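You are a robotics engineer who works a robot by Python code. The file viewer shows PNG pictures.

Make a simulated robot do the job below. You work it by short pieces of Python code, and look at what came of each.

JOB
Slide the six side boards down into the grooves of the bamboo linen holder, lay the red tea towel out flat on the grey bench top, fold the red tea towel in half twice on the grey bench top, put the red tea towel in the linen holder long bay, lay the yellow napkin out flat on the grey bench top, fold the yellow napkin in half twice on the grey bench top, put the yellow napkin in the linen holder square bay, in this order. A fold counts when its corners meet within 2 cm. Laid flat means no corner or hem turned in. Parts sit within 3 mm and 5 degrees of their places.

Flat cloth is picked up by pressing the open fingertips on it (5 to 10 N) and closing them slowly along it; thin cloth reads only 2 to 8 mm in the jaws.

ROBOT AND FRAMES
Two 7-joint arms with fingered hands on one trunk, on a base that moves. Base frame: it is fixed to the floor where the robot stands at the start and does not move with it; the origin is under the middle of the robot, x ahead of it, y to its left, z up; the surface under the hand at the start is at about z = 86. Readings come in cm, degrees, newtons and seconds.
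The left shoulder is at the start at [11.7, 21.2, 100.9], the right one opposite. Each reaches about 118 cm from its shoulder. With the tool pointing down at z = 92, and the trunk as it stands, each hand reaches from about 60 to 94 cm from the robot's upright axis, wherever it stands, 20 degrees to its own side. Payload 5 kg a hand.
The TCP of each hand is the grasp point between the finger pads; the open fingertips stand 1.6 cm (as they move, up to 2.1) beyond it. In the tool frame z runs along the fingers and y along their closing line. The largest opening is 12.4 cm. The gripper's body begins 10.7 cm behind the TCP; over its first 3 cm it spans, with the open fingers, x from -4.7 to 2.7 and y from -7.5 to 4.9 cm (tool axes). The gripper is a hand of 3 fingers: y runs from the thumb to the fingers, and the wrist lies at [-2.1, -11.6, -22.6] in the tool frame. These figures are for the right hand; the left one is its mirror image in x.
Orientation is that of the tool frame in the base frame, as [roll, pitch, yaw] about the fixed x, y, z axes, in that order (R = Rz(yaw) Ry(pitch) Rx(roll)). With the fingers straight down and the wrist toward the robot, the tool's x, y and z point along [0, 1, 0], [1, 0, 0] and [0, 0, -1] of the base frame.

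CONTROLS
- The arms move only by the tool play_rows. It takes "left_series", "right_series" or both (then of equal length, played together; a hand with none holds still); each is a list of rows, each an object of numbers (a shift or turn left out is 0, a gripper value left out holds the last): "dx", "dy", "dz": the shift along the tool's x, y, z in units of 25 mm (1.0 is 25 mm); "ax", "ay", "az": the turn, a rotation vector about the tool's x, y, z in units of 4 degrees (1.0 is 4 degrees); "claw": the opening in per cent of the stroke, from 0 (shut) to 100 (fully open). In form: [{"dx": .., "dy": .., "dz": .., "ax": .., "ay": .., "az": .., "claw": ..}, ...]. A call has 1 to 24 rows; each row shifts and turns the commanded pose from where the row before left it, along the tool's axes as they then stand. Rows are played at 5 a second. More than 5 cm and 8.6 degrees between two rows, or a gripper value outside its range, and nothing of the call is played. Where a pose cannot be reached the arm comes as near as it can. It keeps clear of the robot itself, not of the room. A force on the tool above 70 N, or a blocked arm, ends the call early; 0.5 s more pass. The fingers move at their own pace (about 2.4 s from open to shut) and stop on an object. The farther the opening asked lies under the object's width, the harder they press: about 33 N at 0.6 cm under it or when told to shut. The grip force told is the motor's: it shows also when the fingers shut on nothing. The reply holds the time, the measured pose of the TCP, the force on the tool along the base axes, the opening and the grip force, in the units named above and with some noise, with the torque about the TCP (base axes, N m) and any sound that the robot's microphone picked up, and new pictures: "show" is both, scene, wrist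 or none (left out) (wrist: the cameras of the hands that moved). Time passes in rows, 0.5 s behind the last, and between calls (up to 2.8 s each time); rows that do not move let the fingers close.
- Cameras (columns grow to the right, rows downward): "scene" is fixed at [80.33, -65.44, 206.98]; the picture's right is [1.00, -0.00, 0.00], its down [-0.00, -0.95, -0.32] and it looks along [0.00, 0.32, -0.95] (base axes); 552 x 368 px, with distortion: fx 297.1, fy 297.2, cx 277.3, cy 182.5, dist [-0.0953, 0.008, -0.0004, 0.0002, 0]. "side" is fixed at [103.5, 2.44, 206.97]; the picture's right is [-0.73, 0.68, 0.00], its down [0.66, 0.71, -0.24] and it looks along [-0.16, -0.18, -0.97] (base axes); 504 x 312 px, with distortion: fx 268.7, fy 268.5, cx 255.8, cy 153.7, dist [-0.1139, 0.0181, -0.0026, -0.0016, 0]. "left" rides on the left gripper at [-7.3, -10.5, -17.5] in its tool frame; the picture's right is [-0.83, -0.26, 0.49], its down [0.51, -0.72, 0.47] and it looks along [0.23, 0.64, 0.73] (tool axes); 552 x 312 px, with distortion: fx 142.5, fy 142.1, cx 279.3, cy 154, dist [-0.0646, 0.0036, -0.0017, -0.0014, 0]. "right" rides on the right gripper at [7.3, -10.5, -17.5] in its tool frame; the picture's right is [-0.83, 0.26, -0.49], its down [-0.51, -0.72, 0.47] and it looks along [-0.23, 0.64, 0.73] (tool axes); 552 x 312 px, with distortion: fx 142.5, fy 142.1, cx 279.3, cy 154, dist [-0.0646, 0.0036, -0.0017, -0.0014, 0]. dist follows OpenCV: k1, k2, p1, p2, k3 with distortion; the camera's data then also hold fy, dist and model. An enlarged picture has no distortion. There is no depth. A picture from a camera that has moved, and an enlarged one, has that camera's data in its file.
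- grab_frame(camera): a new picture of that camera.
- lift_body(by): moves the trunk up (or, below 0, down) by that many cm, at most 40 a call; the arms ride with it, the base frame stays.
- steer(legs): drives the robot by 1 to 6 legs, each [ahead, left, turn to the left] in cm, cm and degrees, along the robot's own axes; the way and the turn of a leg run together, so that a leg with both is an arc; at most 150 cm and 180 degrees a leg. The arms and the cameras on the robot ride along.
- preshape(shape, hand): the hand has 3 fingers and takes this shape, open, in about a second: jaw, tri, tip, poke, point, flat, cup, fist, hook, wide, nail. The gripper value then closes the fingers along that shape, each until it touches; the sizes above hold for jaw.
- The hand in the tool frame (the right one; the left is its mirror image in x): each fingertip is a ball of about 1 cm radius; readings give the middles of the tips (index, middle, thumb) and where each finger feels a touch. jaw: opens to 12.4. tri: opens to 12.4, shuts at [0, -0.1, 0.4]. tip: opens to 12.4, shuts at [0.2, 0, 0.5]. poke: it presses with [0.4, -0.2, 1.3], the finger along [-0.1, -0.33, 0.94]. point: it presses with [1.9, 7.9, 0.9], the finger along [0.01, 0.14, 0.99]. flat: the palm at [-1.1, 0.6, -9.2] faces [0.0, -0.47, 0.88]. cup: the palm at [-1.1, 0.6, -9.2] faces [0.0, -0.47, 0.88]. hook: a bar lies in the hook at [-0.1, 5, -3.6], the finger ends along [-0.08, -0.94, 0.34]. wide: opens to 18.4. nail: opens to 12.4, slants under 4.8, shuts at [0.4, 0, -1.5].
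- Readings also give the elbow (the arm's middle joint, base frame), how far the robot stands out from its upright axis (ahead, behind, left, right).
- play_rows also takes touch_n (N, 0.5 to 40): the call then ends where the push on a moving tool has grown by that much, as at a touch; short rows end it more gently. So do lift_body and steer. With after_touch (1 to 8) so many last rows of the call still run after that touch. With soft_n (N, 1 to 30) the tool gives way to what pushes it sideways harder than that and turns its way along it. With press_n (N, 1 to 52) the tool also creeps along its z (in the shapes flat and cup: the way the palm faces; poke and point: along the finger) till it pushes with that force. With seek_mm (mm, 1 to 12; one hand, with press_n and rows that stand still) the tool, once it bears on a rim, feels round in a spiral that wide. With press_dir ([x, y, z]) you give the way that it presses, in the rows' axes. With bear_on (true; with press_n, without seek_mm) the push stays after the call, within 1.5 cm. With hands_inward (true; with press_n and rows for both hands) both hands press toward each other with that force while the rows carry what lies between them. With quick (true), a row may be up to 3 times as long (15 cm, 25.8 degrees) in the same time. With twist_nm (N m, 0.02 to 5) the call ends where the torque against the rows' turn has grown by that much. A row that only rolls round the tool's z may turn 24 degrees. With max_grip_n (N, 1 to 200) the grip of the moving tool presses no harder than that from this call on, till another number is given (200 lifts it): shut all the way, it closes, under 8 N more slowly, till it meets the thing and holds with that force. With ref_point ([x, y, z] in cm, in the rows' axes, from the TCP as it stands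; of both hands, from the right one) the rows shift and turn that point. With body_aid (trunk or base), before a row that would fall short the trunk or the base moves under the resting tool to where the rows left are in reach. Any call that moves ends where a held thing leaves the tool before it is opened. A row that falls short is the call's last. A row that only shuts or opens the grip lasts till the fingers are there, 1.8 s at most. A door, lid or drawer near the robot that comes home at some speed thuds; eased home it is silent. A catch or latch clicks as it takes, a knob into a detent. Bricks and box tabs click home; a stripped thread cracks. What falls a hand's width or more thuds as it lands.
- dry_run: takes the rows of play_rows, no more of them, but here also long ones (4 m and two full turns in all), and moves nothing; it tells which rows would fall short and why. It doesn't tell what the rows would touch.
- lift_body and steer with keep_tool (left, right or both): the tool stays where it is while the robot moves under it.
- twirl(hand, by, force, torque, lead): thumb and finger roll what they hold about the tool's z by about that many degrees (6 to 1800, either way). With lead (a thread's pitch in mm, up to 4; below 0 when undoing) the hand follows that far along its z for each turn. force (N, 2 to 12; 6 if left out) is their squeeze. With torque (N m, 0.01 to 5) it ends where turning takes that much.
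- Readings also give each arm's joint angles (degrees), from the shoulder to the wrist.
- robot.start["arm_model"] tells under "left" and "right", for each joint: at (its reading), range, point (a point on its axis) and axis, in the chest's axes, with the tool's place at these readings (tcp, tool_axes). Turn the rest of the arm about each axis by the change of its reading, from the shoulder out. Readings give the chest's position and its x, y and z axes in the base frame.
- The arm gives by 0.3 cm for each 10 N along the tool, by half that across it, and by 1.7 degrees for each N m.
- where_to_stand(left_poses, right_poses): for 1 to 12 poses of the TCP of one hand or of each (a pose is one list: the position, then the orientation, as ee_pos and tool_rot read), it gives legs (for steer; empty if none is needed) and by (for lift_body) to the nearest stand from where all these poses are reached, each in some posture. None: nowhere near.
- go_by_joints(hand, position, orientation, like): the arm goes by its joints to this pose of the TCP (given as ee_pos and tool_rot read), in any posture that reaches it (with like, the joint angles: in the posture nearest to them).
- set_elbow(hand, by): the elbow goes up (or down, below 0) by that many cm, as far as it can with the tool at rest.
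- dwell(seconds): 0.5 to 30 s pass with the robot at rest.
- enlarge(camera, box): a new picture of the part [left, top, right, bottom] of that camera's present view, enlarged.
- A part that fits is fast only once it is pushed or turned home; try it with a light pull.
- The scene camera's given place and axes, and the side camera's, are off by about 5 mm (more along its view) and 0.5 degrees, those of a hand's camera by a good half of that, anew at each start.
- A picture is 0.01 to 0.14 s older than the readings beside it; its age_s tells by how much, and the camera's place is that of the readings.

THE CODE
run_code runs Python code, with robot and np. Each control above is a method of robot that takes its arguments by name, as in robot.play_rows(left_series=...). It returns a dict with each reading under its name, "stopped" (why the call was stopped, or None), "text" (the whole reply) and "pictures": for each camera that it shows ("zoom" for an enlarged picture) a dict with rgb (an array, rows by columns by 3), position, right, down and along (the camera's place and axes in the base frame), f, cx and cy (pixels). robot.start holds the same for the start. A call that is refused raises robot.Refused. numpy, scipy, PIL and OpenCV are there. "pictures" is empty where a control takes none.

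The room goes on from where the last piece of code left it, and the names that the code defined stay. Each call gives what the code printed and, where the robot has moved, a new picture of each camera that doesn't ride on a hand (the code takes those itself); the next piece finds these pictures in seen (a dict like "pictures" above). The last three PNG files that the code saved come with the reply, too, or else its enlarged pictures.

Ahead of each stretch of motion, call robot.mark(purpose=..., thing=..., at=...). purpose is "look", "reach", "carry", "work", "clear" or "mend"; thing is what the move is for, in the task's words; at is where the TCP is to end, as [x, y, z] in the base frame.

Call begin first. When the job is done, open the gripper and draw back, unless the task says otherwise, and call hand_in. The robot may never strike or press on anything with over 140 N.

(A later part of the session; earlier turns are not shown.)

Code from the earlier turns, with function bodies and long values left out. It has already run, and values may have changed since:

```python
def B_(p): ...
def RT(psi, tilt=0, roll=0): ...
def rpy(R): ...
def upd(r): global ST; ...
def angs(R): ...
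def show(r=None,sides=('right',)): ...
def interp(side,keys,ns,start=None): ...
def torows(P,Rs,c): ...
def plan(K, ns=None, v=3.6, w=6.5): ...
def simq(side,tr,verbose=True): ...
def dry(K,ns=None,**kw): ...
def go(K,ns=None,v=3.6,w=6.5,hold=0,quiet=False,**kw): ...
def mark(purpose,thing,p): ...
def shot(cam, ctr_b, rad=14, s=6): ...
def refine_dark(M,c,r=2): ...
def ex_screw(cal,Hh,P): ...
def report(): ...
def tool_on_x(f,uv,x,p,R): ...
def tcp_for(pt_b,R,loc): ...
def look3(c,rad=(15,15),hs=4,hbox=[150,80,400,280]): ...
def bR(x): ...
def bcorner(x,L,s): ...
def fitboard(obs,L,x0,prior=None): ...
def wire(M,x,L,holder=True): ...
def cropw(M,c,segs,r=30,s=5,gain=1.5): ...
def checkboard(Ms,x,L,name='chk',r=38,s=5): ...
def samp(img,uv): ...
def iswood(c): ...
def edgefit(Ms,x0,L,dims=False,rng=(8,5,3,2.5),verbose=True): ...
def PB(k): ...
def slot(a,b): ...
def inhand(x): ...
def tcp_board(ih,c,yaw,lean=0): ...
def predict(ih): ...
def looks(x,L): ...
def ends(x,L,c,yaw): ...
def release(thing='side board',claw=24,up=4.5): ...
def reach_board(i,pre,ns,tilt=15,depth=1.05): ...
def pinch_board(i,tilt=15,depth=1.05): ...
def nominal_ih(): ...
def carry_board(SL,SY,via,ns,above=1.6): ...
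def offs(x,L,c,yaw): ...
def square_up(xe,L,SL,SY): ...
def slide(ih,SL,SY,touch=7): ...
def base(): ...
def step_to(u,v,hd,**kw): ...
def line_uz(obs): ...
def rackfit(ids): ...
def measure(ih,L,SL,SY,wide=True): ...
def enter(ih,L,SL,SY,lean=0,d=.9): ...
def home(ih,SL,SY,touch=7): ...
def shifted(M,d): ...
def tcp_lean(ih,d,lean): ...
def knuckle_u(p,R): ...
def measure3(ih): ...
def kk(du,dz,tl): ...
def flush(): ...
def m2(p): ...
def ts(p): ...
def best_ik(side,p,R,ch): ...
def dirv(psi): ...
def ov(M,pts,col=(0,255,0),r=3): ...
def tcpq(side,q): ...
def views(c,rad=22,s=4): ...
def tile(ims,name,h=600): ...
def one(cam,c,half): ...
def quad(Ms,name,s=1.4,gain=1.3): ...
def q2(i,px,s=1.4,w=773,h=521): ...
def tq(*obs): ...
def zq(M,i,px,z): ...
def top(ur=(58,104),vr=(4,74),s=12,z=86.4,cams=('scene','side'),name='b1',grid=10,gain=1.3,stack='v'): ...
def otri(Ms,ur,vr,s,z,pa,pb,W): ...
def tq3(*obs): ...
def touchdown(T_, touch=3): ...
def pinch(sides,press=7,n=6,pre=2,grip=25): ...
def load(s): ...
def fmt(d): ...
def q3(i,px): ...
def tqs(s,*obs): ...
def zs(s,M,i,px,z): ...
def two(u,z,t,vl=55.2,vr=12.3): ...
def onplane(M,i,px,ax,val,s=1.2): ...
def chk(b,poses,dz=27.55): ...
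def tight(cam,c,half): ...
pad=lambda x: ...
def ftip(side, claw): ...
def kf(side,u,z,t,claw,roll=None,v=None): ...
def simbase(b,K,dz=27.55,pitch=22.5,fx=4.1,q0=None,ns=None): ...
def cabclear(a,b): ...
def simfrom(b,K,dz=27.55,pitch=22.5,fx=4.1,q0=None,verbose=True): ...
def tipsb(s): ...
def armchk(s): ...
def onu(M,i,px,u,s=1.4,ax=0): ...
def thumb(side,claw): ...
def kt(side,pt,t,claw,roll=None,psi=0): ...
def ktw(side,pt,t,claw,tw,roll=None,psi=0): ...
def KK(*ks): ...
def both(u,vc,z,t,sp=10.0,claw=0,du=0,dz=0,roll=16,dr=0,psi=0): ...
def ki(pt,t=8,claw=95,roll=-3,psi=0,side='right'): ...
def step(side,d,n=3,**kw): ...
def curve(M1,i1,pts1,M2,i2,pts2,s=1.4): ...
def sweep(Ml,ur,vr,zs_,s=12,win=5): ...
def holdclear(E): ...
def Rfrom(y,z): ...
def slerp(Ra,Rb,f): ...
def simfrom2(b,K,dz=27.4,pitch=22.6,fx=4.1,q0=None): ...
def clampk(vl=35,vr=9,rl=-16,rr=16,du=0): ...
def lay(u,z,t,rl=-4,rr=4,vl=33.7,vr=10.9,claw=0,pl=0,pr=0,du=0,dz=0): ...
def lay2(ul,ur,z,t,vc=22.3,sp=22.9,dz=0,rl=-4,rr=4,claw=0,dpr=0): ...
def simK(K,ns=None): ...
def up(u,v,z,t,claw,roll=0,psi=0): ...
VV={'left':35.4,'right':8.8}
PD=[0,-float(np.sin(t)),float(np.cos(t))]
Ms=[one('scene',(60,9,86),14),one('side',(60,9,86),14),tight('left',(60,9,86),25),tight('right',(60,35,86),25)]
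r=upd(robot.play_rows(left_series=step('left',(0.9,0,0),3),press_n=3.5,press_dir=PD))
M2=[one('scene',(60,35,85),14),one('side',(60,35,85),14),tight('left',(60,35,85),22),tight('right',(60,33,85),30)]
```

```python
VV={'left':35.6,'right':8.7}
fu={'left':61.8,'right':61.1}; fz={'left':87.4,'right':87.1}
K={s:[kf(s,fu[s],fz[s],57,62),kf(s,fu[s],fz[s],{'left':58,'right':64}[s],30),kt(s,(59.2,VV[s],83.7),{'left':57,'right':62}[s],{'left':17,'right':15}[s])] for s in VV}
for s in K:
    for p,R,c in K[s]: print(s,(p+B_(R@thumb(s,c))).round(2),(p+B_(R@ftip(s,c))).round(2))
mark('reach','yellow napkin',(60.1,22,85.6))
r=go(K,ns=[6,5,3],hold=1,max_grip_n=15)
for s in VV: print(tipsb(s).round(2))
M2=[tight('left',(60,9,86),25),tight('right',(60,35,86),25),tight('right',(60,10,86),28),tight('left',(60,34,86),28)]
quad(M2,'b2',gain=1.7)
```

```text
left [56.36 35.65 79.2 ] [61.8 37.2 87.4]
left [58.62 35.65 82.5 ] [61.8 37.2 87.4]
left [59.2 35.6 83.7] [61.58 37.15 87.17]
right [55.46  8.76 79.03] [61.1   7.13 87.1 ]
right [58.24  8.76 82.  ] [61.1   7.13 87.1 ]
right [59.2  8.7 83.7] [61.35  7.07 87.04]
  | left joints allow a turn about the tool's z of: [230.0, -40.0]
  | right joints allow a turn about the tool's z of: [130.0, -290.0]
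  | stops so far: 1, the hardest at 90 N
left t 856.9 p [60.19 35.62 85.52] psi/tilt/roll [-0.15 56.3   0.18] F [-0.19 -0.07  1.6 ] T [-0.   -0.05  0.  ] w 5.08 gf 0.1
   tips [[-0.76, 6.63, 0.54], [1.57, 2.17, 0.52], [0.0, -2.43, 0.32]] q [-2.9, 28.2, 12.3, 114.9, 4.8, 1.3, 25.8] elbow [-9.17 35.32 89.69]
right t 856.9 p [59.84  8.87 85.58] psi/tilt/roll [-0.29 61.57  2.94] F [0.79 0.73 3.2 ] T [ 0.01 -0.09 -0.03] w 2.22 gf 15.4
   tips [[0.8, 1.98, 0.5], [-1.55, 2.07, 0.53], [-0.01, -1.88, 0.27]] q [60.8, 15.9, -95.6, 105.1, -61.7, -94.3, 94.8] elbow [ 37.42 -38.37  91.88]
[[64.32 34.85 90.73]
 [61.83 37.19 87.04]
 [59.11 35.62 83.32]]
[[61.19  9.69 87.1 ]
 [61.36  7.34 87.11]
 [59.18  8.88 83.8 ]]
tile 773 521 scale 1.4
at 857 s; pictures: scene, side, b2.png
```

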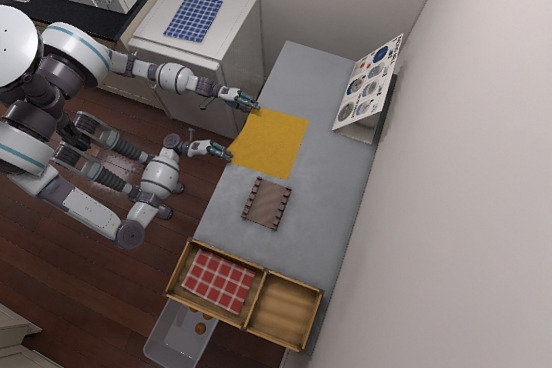

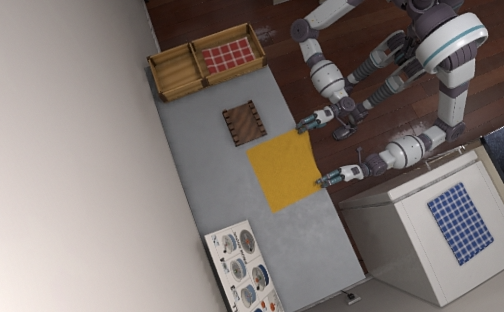

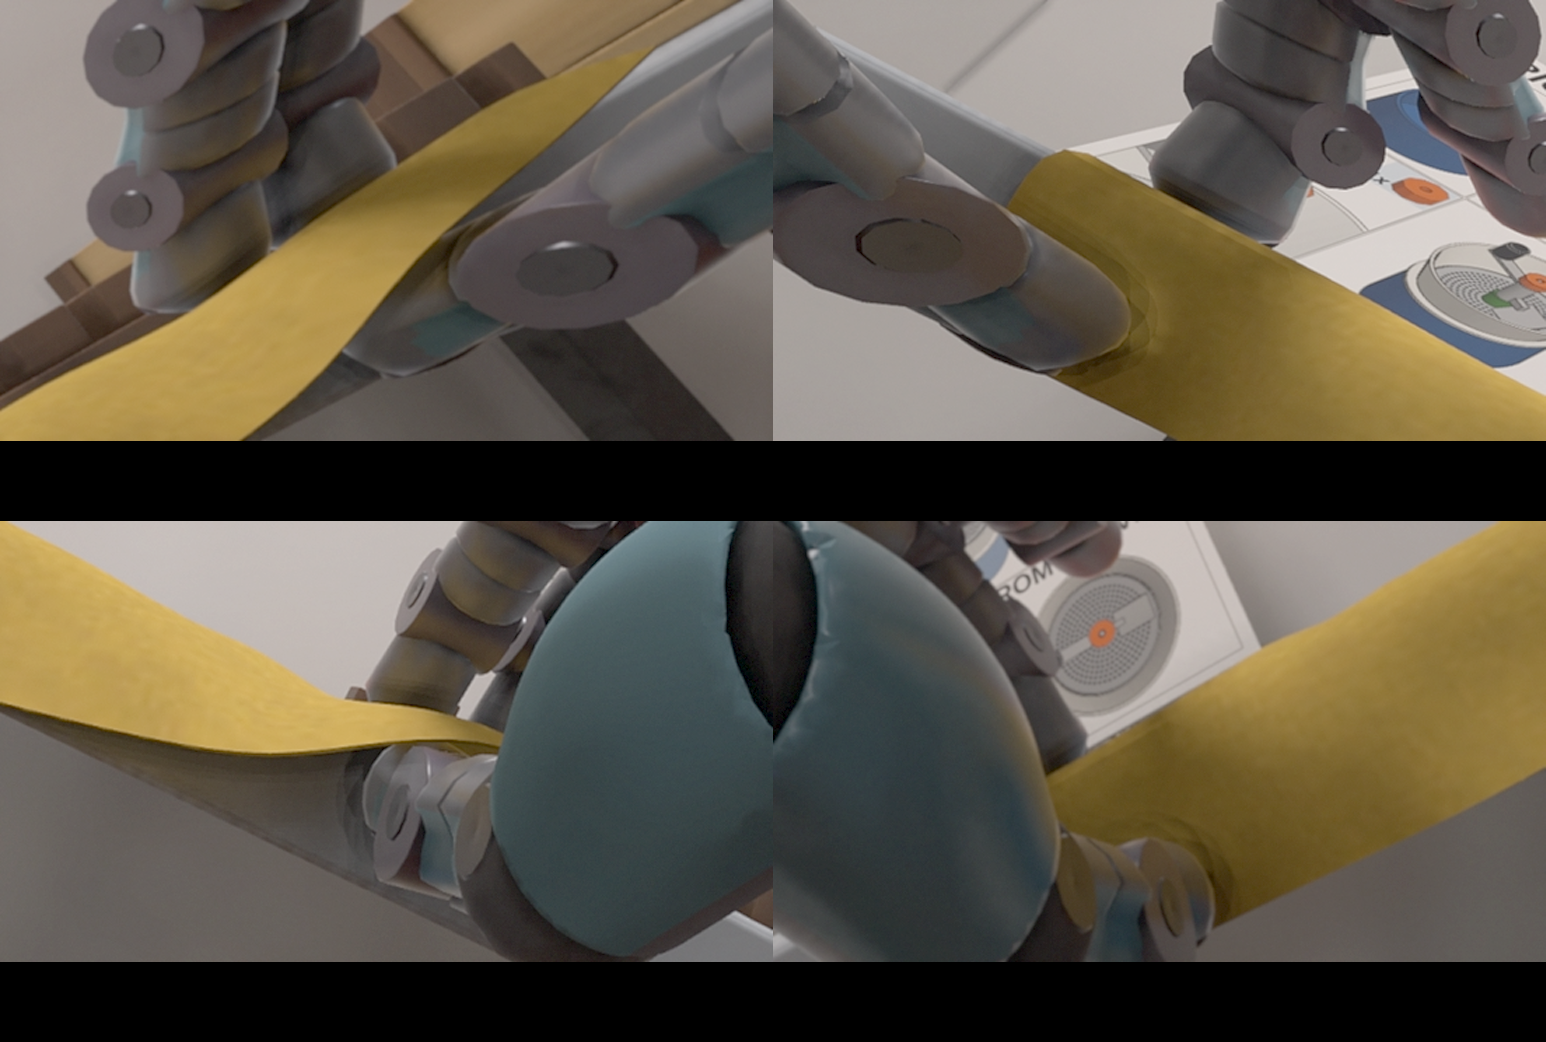

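```python
mark('mend','yellow napkin',(59.5,35.4,85))
VV['left']=35.4
K={'left':[kf('left',60.9,88.0,58,30),kf('left',61.2,87.9,58,38)]}
r=go(K,ns=[2,2],hold=4)
print(tipsb('left').round(2))
M2=[one('scene',(60,35,85),14),one('side',(60,35,85),14),tight('left',(60,35,85),26),tight('right',(60,33,85),30)]
quad(M2,'b2',gain=1.7)
```

```text
| left joints allow a turn about the tool's z of: [230.0, -30.0]
  | stops so far: 1, the hardest at 90 N
left t 859.9 p [58.93 35.33 85.03] psi/tilt/roll [-0.04 58.   -0.19] F [-0.14 -0.48  0.1 ] T [-0.   -0.02  0.01] w 4.76 gf 0.0
   tips [[-0.78, 3.29, 0.52], [1.57, 3.27, 0.49], [0.01, -3.37, 0.28]] q [-4.2, 26.8, 12.9, 114.7, 4.4, 4.2, 25.2] elbow [-10.22  34.48  89.46]
[[61.11 34.55 87.55]
 [61.09 36.9  87.54]
 [57.38 35.34 82.02]]
tile 773 521 scale 1.4
at 860 s; pictures: scene, side, b2.png
```

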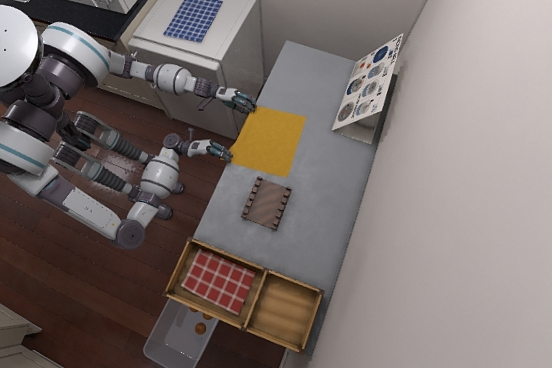

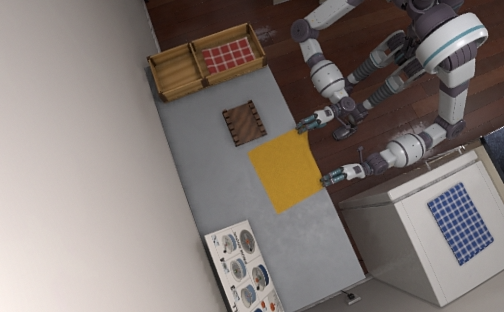

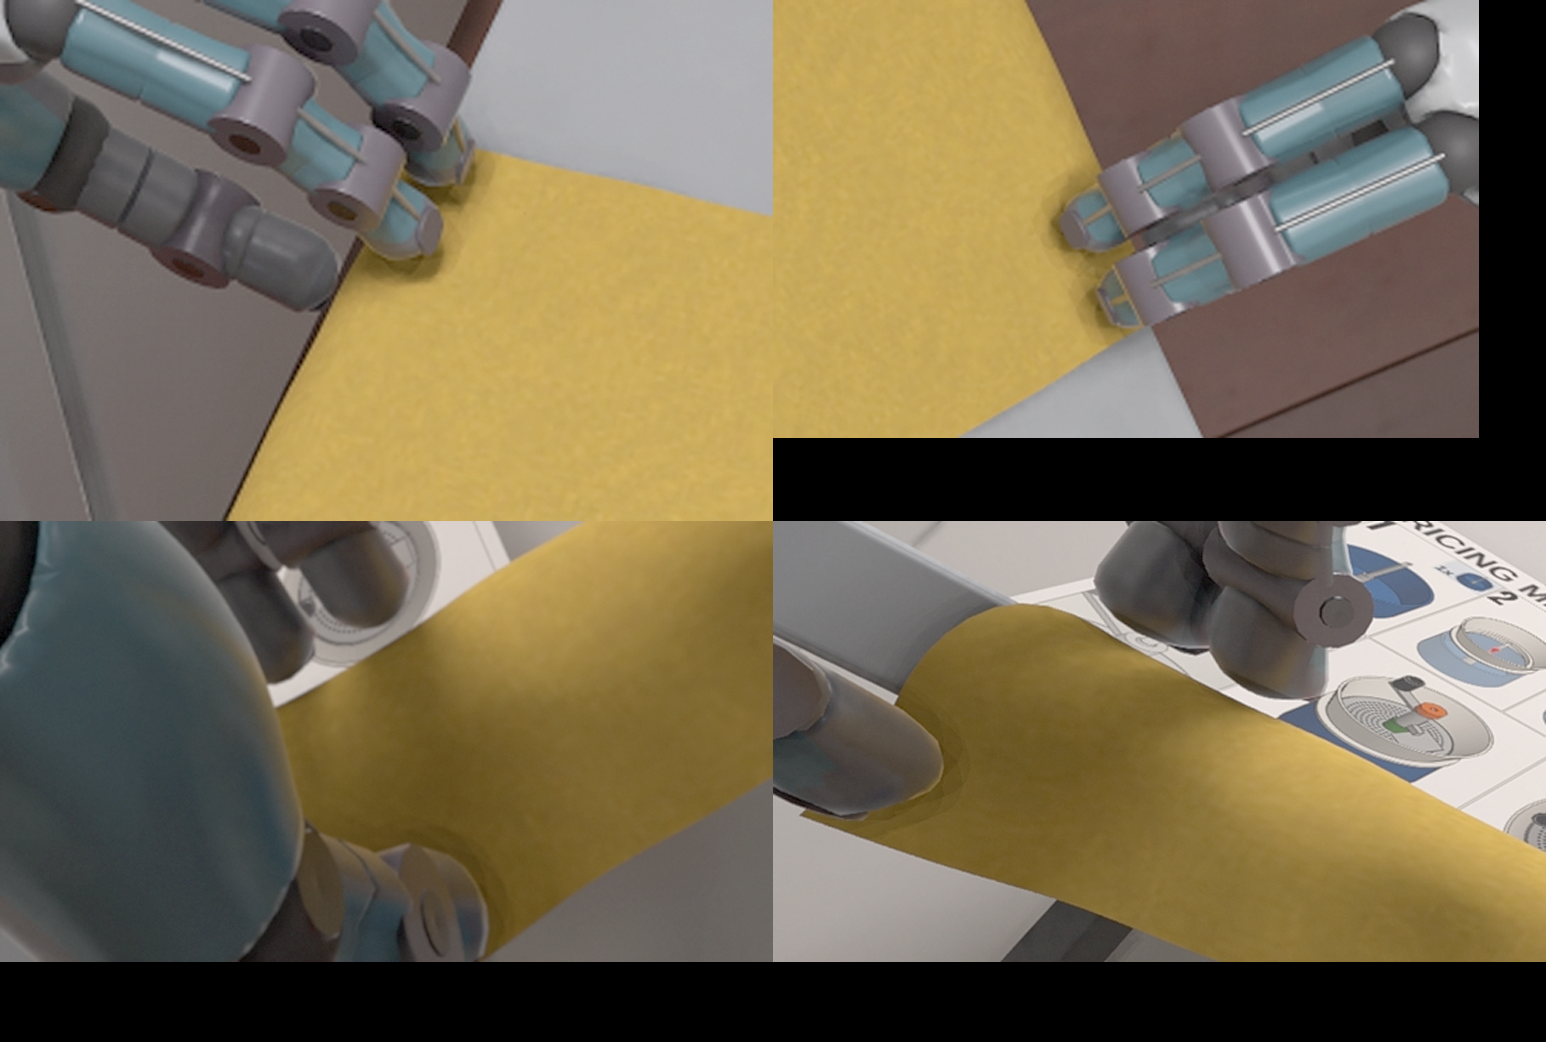

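```python
for v in (36,37,38): print(onu(M2[3],3,(801,814),v,ax=1),onu(M2[3],3,(1020,604),v,ax=1))
Mt=top((52,94),(2,43),s=18,stack='h',grid=5)
Mh=[one('left',(60,22,84),75),one('right',(60,22,84),75),tight('left',(60,28,83),40),tight('right',(60,28,83),40)]
quad(Mh,'b2',gain=1.7)
```

```text
[58.62 36.   80.71] [58.63 36.   86.04]
[59.56 37.   80.5 ] [59.58 37.   86.09]
[60.51 38.   80.3 ] [60.52 38.   86.15]
tile 773 521 scale 1.4
at 860 s; pictures: b1.png, b2.png
```

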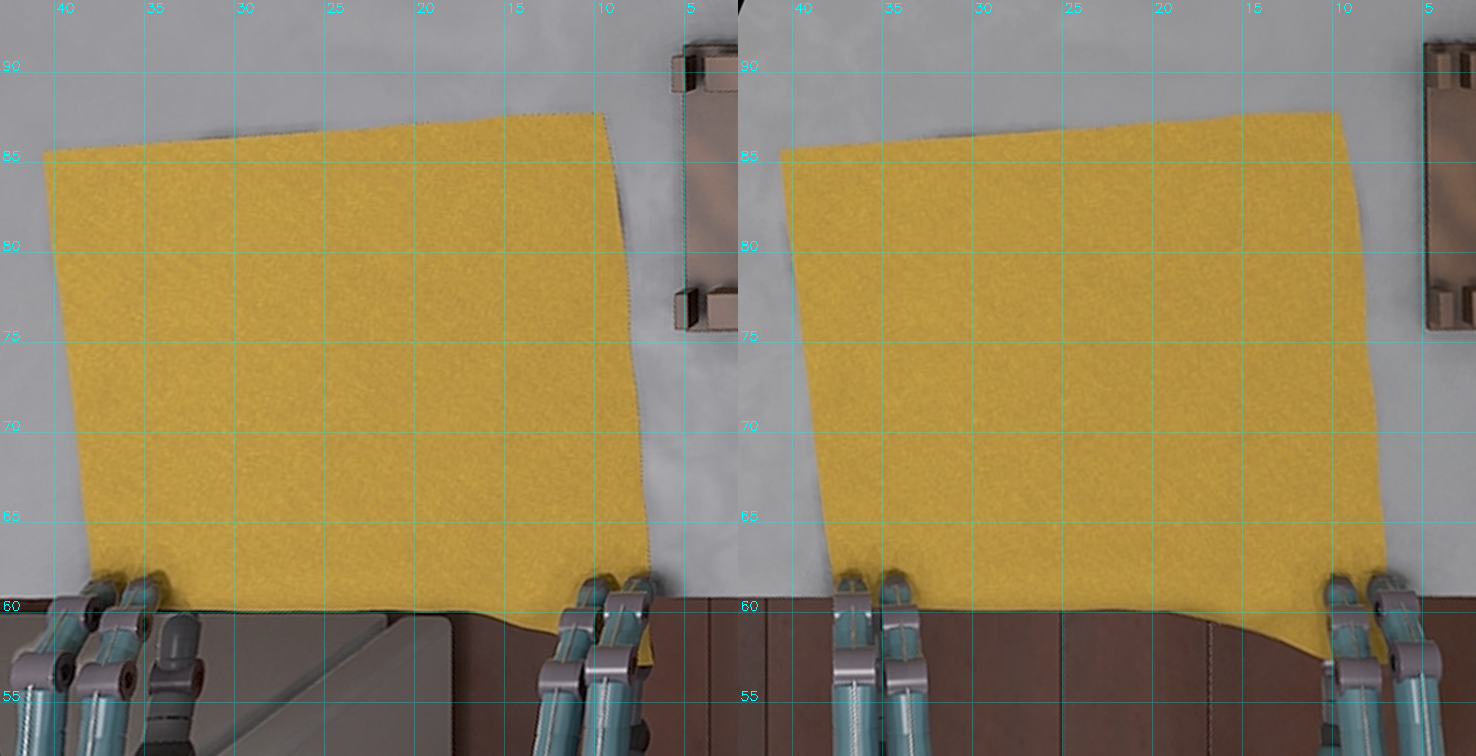

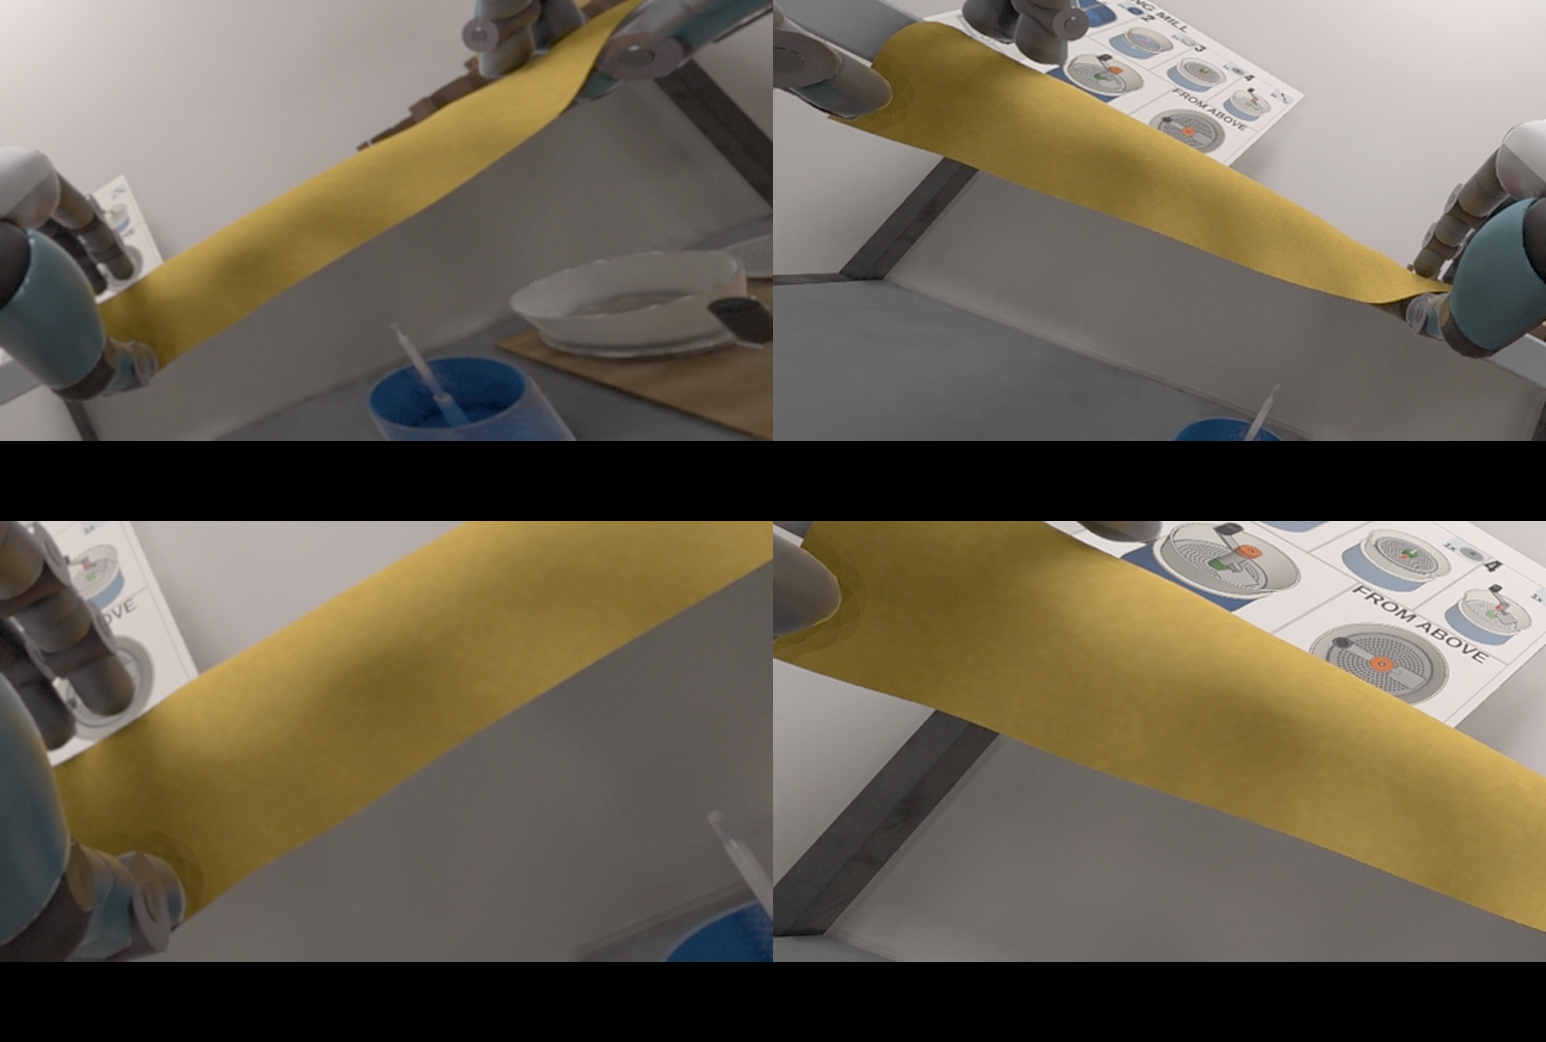

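```python
v=35.2
K={'left':[kt('left',(56.6,v,79.2),70,62),kt('left',(58,v,78.0),78,70),kt('left',(62.6,v,78.2),80,70)]}
for p,R,c in K['left']: print((p+B_(R@ftip('left',c))).round(2))
simK(K,ns=[4,2,3])
mark('reach','yellow napkin',K['left'][-1][0])
r=go(K,ns=[4,2,3],hold=1); armchk('left')
print(tipsb('left').round(2))
M2=[tight('left',(60,34,81),30),tight('right',(60,34,82),34)]
quad(M2,'b2',gain=1.7)
```

```text
[60.06 36.75 88.41]
[60.35 36.75 88.59]
[64.58 36.75 88.86]
left [4 2 3] err 0.00 marg 29 cab 11.9 hold 64 [ 6. 18. 11. 96.  3. 35. 19.] [-4. 28. 84.]
  | left joints allow a turn about the tool's z of: [120.0, -50.0]
  | stops so far: 1, the hardest at 90 N
left t 862.3 p [63.07 35.08 83.85] psi/tilt/roll [-1.77 79.8   1.69] F [ 0.15  0.17 -1.  ] T [-0.02  0.   -0.01] w 8.5 gf 0.0
   tips [[-0.78, 5.29, 0.55], [1.68, 5.27, 0.51], [0.0, -5.43, 0.25]] q [6.4, 17.7, 11.6, 96.6, 2.1, 34.6, 20.0] elbow [-3.75 27.8  84.32]
left elbow [-3.5 27.5 84.3] wrist [39.  37.1 76.3] cab 14.7
[[64.55 34.27 88.95]
 [64.51 36.73 88.96]
 [62.36 35.11 78.46]]
tile 773 521 scale 1.4
at 862 s; pictures: scene, side, b2.png
```

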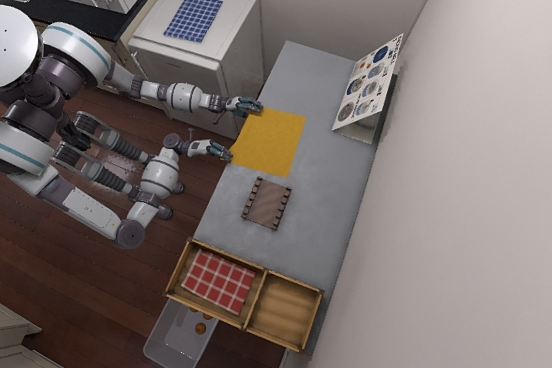

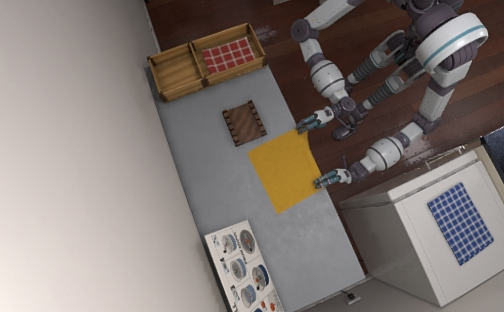

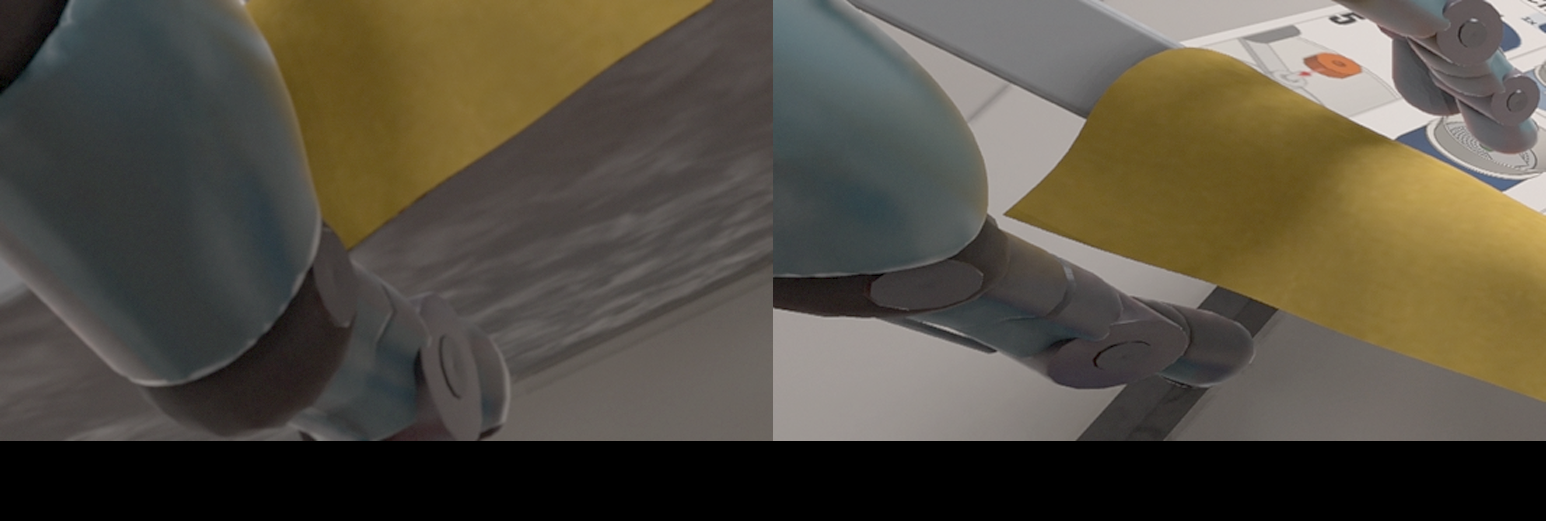

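```python
K={'left':[kt('left',(61.3,v,79.5),80,64),kt('left',(59.6,v,81.4),79,50),kt('left',(58.3,v,83.4),77,36),kt('left',(57.6,v,85.2),74,24)]}
for p,R,c in K['left']: print((p+B_(R@ftip('left',c))).round(2))
mark('reach','yellow napkin',K['left'][-1][0])
r=go(K,ns=[2,3,3,3],hold=1)
print(tipsb('left').round(2))
M2=[tight('left',(59,34,85),30),tight('right',(59,34,85),30),one('scene',(60,35,85),14),one('side',(60,35,85),14)]
quad(M2,'b2',gain=1.7)
```

```text
[63.15 36.75 89.42]
[61.29 36.75 89.57]
[59.88 36.75 89.8 ]
[59.1  36.75 90.06]
  | left joints allow a turn about the tool's z of: [280.0, -30.0]
  | stops so far: 1, the hardest at 90 N
left t 865.0 p [57.98 35.09 87.52] psi/tilt/roll [ 1.13 74.6  -0.75] F [ 0.5  -0.45 -0.2 ] T [-0.01  0.05 -0.02] w 3.05 gf 0.1
   tips [[-0.91, 2.34, 0.57], [1.56, 2.4, 0.52], [-0.03, -2.62, 0.29]] q [-2.5, 19.3, 15.0, 109.6, 3.6, 24.2, 21.6] elbow [-10.2   29.06  86.99]
[[59.16 34.2  89.63]
 [59.11 36.67 89.69]
 [57.57 35.05 84.92]]
tile 773 521 scale 1.4
at 865 s; pictures: scene, side, b2.png
```

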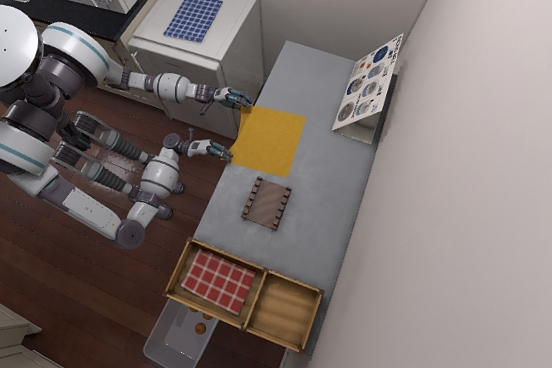

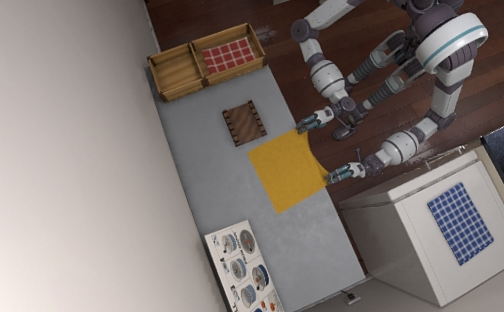

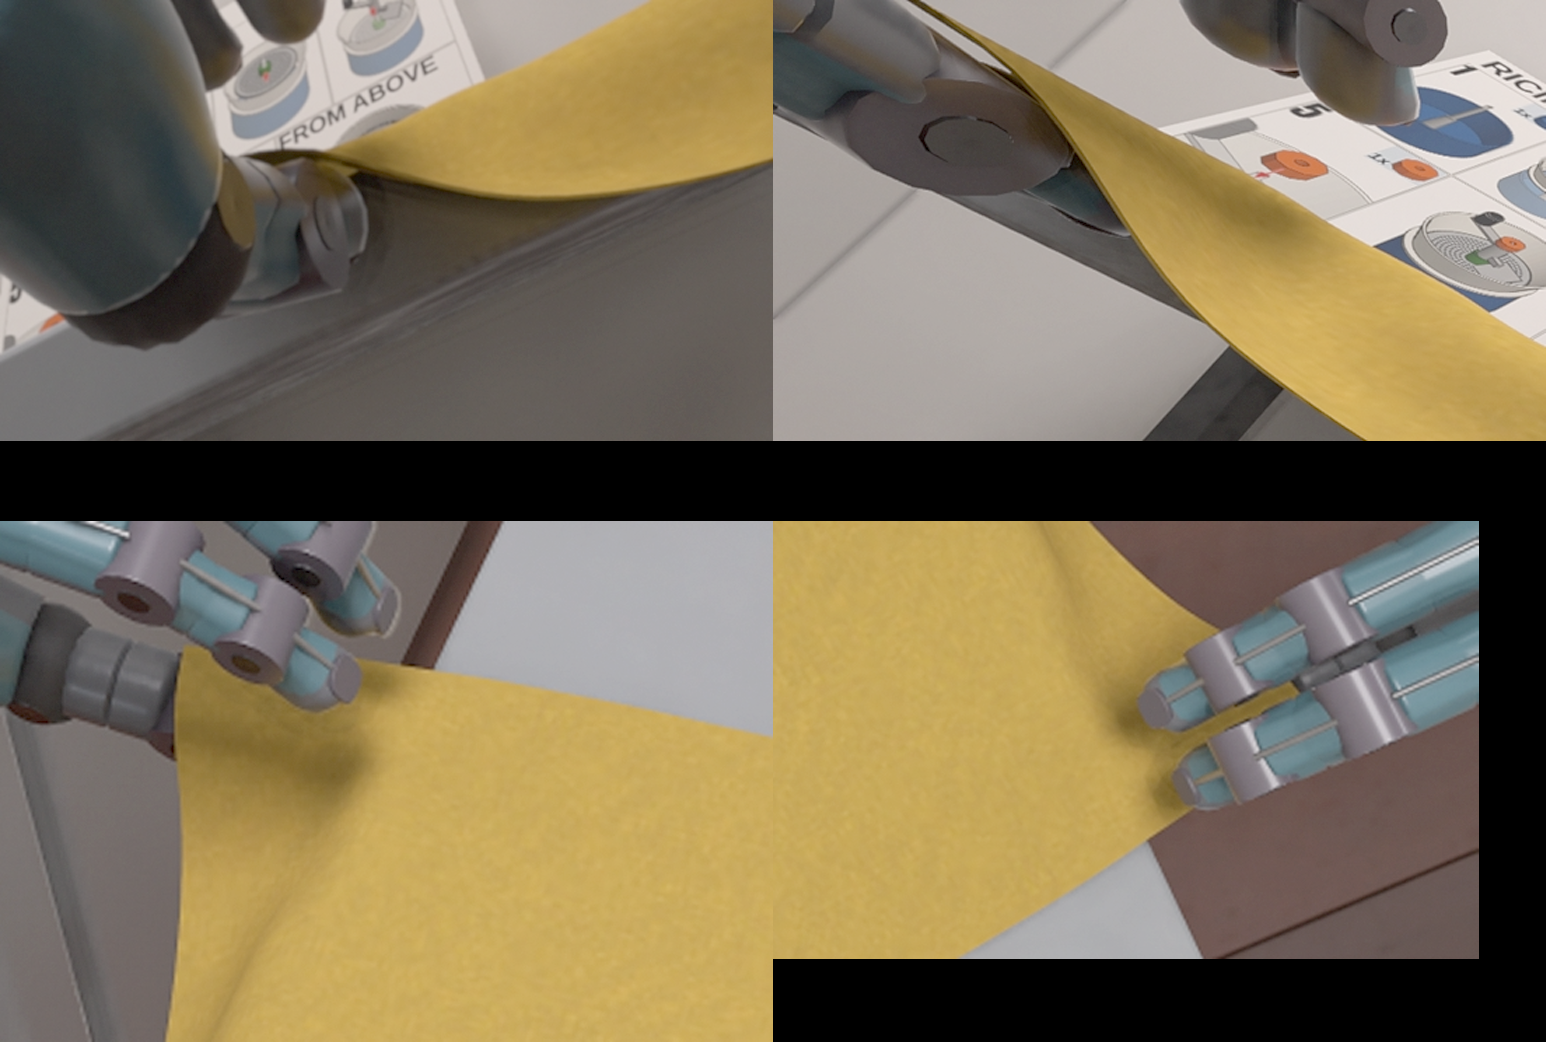

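```python
K={'left':[kt('left',(57.4,35.2,85.7),72,8),kt('left',(57.3,35.2,86.0),70,0)],'right':[kt('right',(59.15,8.8,84.8),65,6),kt('right',(59.1,8.8,85.8),67,0)]}
mark('reach','yellow napkin',(58.8,22,86.9))
r=go(K,ns=[3,3],hold=4,max_grip_n=15)
for s in K: print(tipsb(s).round(2))
M2=[tight('left',(59,9,87),25),tight('right',(57.5,35,87),25),one('scene',(59,22,86),34),one('side',(59,22,86),34)]
quad(M2,'b2',gain=1.7)
```

```text
| left joints allow a turn about the tool's z of: [120.0, -30.0]
  | right joints allow a turn about the tool's z of: [130.0, -280.0]
  | stops so far: 1, the hardest at 90 N
left t 867.3 p [57.4  35.36 87.34] psi/tilt/roll [ 0.27 69.8  -0.29] F [ 0.29 -0.21  0.4 ] T [ 0.   -0.01  0.02] w 0.0 gf 15.0
   tips [[-0.82, 0.59, 0.6], [1.57, 0.29, 0.53], [0.1, -1.2, 0.37]] q [-4.5, 21.4, 15.1, 112.3, 4.0, 18.8, 22.7] elbow [-11.09  30.58  87.81]
right t 867.3 p [59.41  8.77 86.54] psi/tilt/roll [-0.4  66.36  3.49] F [0.37 0.14 0.7 ] T [ 0.   -0.03  0.02] w 0.58 gf 15.1
   tips [[0.94, 1.01, 0.42], [-1.53, 0.83, 0.24], [0.09, -0.5, 0.12]] q [60.9, 16.1, -96.8, 104.4, -66.6, -95.1, 95.7] elbow [ 36.93 -38.22  91.87]
[[58.16 34.54 87.69]
 [58.   36.93 87.43]
 [57.33 35.46 86.09]]
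[[60.15  9.73 87.32]
 [60.04  7.25 87.17]
 [59.32  8.87 86.04]]
tile 773 521 scale 1.4
at 867 s; pictures: scene, side, b2.png
```

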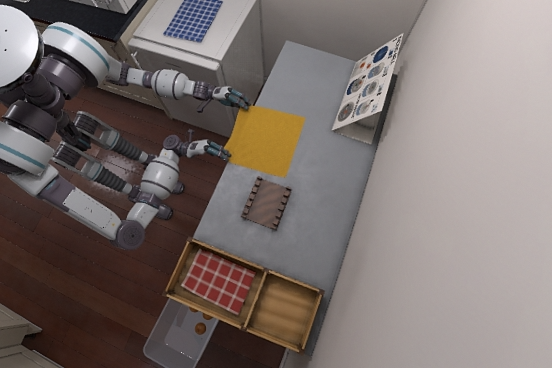

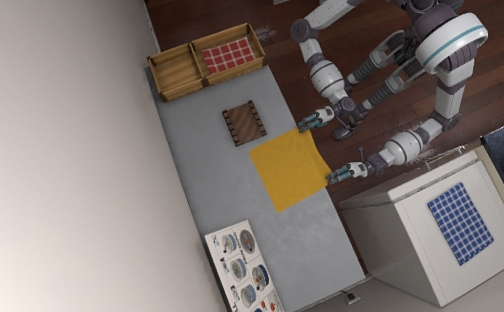

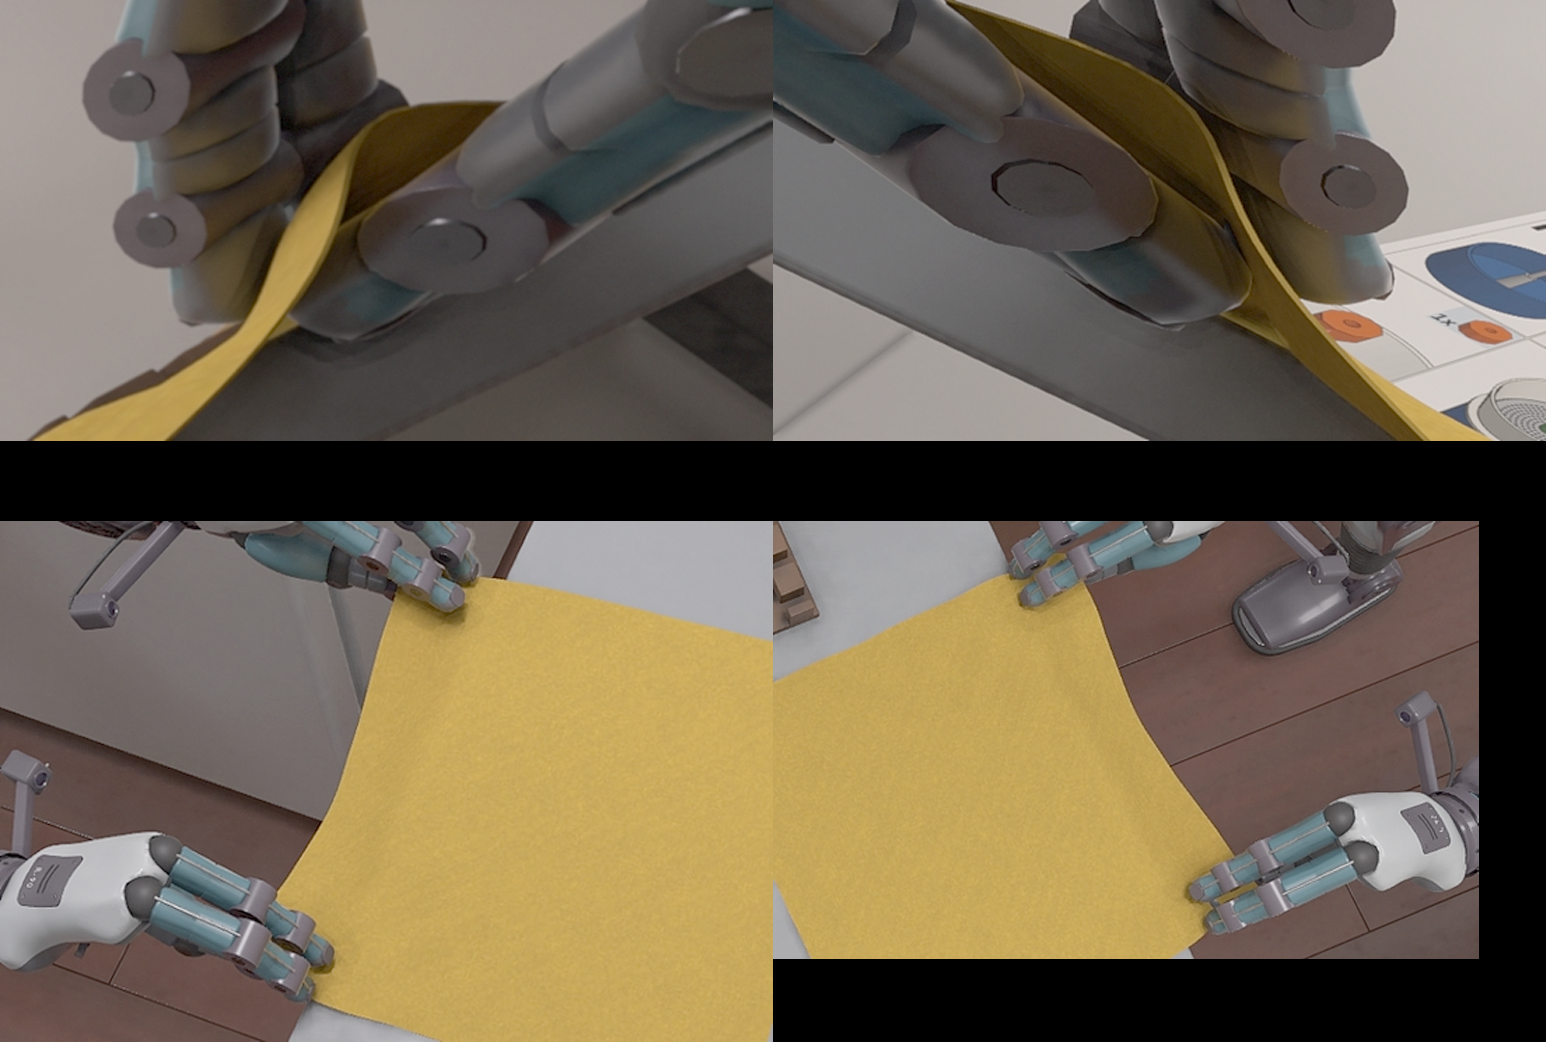

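```python
def pr(u,z,t,vc=22.4,sp=27.0,du=0,dz=0,rl=0,rr=3,claw=0):
    return {'left':(np.array([u+du/2,vc+sp/2,z+dz/2]),RT(0,t,rl),claw),'right':(np.array([u-du/2,vc-sp/2,z-dz/2]),RT(0,t,rr),claw)}
K=KK(pr(57.6,92.5,64,du=-1,sp=26.8,vc=22.2),pr(55.3,106,54),pr(54.3,115.3,48),pr(54.6,103.5,48),pr(60,100.6,45),pr(72,100.5,40))
simK(K); dry(K)
```

```text
left [3 4 3 4 3 4] err 1.32 marg 2 cab 10.4 hold 54 [ 21.  48.   4. 119.  23. -38.  28.] [ 8. 49. 97.]
right [3 4 3 4 3 4] err 0.00 marg 9 cab 45.5 hold 27 [ 46.  -0. -47. 113. -37. -74.  47.] [ 29. -26.  86.]
ns [3 4 3 4 3 4]
left sim: max err 1.32 min margin 2 elbow zmin 88 end q [ 21.  48.   4. 119.  23. -38.  28.] elbow [ 7.71 48.5  96.95]
right sim: max err 0.00 min margin 9 elbow zmin 82 end q [ 46.  -0. -47. 113. -37. -74.  47.] elbow [ 29.36 -26.15  86.13]
every row is in reach
left fingertips at the last pose, as now bent (base frame): [[80.5, 6.1, 100.3], [81.2, 8.5, 100.2], [79.5, 7.6, 99.4]]
right fingertips at the last pose, as now bent (base frame): [[71.6, -17.3, 100.9], [70.6, -19.5, 100.8], [70.1, -17.6, 100.1]]
at 867 s; pictures: scene, side
```

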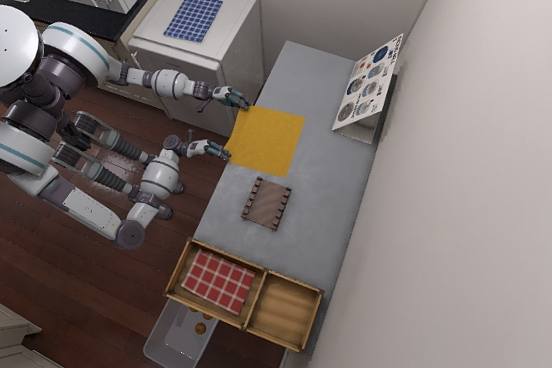

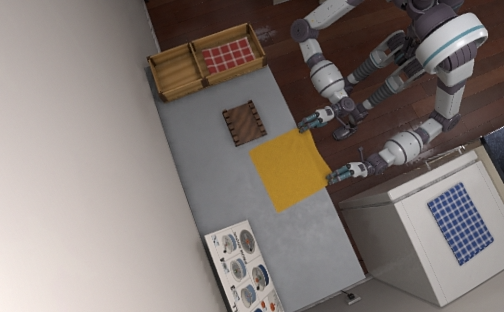

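```python
for (u,z,t,vc) in [(55.3,115.2,62,22.4),(55.3,115.2,62,25),(56,115.5,35,24),(56,115.5,25,24),(55.5,115.2,70,24)]:
    K=KK(pr(57.6,92.5,66,du=-1,sp=26.8,vc=22.2),pr(56,106,(t+66)/2,vc=(vc+22.4)/2),pr(u,z,t,vc=vc),pr(55,103.5,(t+45)/2,vc=(vc+22.4)/2),pr(60,100.6,45),pr(72,100.5,40))
    print(u,z,t,vc); simK(K)
```

```text
55.3 115.2 62 22.4
left [3 4 3 4 3 4] err 0.00 marg 2 cab 11.7 hold 54 [ 21.  51.   2. 119.  21. -37.  33.] [ 8. 50. 99.]
right [3 4 3 4 3 4] err 0.00 marg 12 cab 45.5 hold 27 [ 47.   0. -48. 113. -37. -74.  47.] [ 29. -26.  86.]
55.3 115.2 62 25
left [3 4 3 4 3 4] err 0.00 marg 5 cab 11.9 hold 55 [ 21.  51.   2. 119.  20. -37.  34.] [ 8. 50. 99.]
right [3 4 3 4 3 4] err 0.00 marg 15 cab 45.5 hold 27 [ 47.   0. -48. 113. -37. -74.  47.] [ 30. -26.  86.]
56 115.5 35 24
left [3 4 3 4 3 4] err 0.00 marg 4 cab 11.2 hold 54 [ 21.  50.   2. 119.  21. -37.  32.] [ 8. 50. 98.]
right [3 4 3 4 3 4] err 0.00 marg 8 cab 45.5 hold 27 [ 47.   0. -48. 113. -37. -74.  47.] [ 30. -26.  86.]
56 115.5 25 24
left [3 4 4 4 3 4] err 0.00 marg 4 cab 11.3 hold 54 [ 21.  50.   2. 119.  21. -37.  32.] [ 8. 50. 98.]
right [3 4 4 4 3 4] err 0.00 marg 3 cab 45.5 hold 27 [ 47.   0. -48. 113. -37. -74.  47.] [ 30. -26.  86.]
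55.5 115.2 70 24
left [3 4 3 4 3 4] err 0.00 marg 6 cab 12.0 hold 55 [ 21.  51.   2. 119.  20. -37.  34.] [ 8. 50. 99.]
right [3 4 3 4 3 4] err 0.00 marg 15 cab 45.5 hold 27 [ 47.   0. -48. 113. -37. -74.  47.] [ 30. -26.  86.]
at 867 s; pictures: none, as the robot has not moved
```

```python
K=KK(pr(57.6,92.5,67,du=-1,sp=26.8,vc=22.2),pr(56,105,68,vc=23.4),pr(55.3,115.3,68,vc=24.5),pr(54.8,104,60,vc=23.3))
mark('work','yellow napkin',(54.8,23.3,104))
r=go(K,ns=[3,5,5,6],hold=1); armchk('left'); armchk('right')
Ms=[one('scene',(58,22,95),50),one('side',(58,22,95),50),one('left',(57,22,90),100),one('right',(57,22,90),100)]
quad(Ms,'b1')
```

```text
| left joints allow a turn about the tool's z of: [230.0, -60.0]
  | right joints allow a turn about the tool's z of: [100.0, -290.0]
  | stops so far: 1, the hardest at 90 N
left t 871.5 p [ 54.81  36.72 103.92] psi/tilt/roll [ 0.17 60.2  -0.2 ] F [ 0.22 -0.02 -0.2 ] T [-0.01  0.01  0.03] w 0.0 gf 14.7
   tips [[-0.89, 0.62, 0.65], [1.57, 0.29, 0.53], [0.1, -1.2, 0.37]] q [-11.4, 34.6, 27.4, 134.5, 13.2, -10.6, 30.5] elbow [-13.57  40.38  95.32]
right t 871.5 p [ 54.74   9.88 103.81] psi/tilt/roll [-0.14 60.37  3.03] F [ 0.55 -0.32 -1.3 ] T [-0.03 -0.02  0.03] w 0.58 gf 15.1
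   tips [[0.94, 1.01, 0.42], [-1.53, 0.83, 0.24], [0.09, -0.5, 0.12]] q [58.9, 11.9, -84.0, 125.7, -59.9, -96.8, 68.2] elbow [ 36.8  -34.87  90.86]
left elbow [-13.6  40.5  95.1] wrist [ 29.6  38.8 105.1] cab 13.6
right elbow [ 36.5 -35.   90.8] wrist [ 29.6   6.5 104.9] cab 48.2
tile 773 521 scale 1.4
at 872 s; pictures: scene, side, b1.png
```

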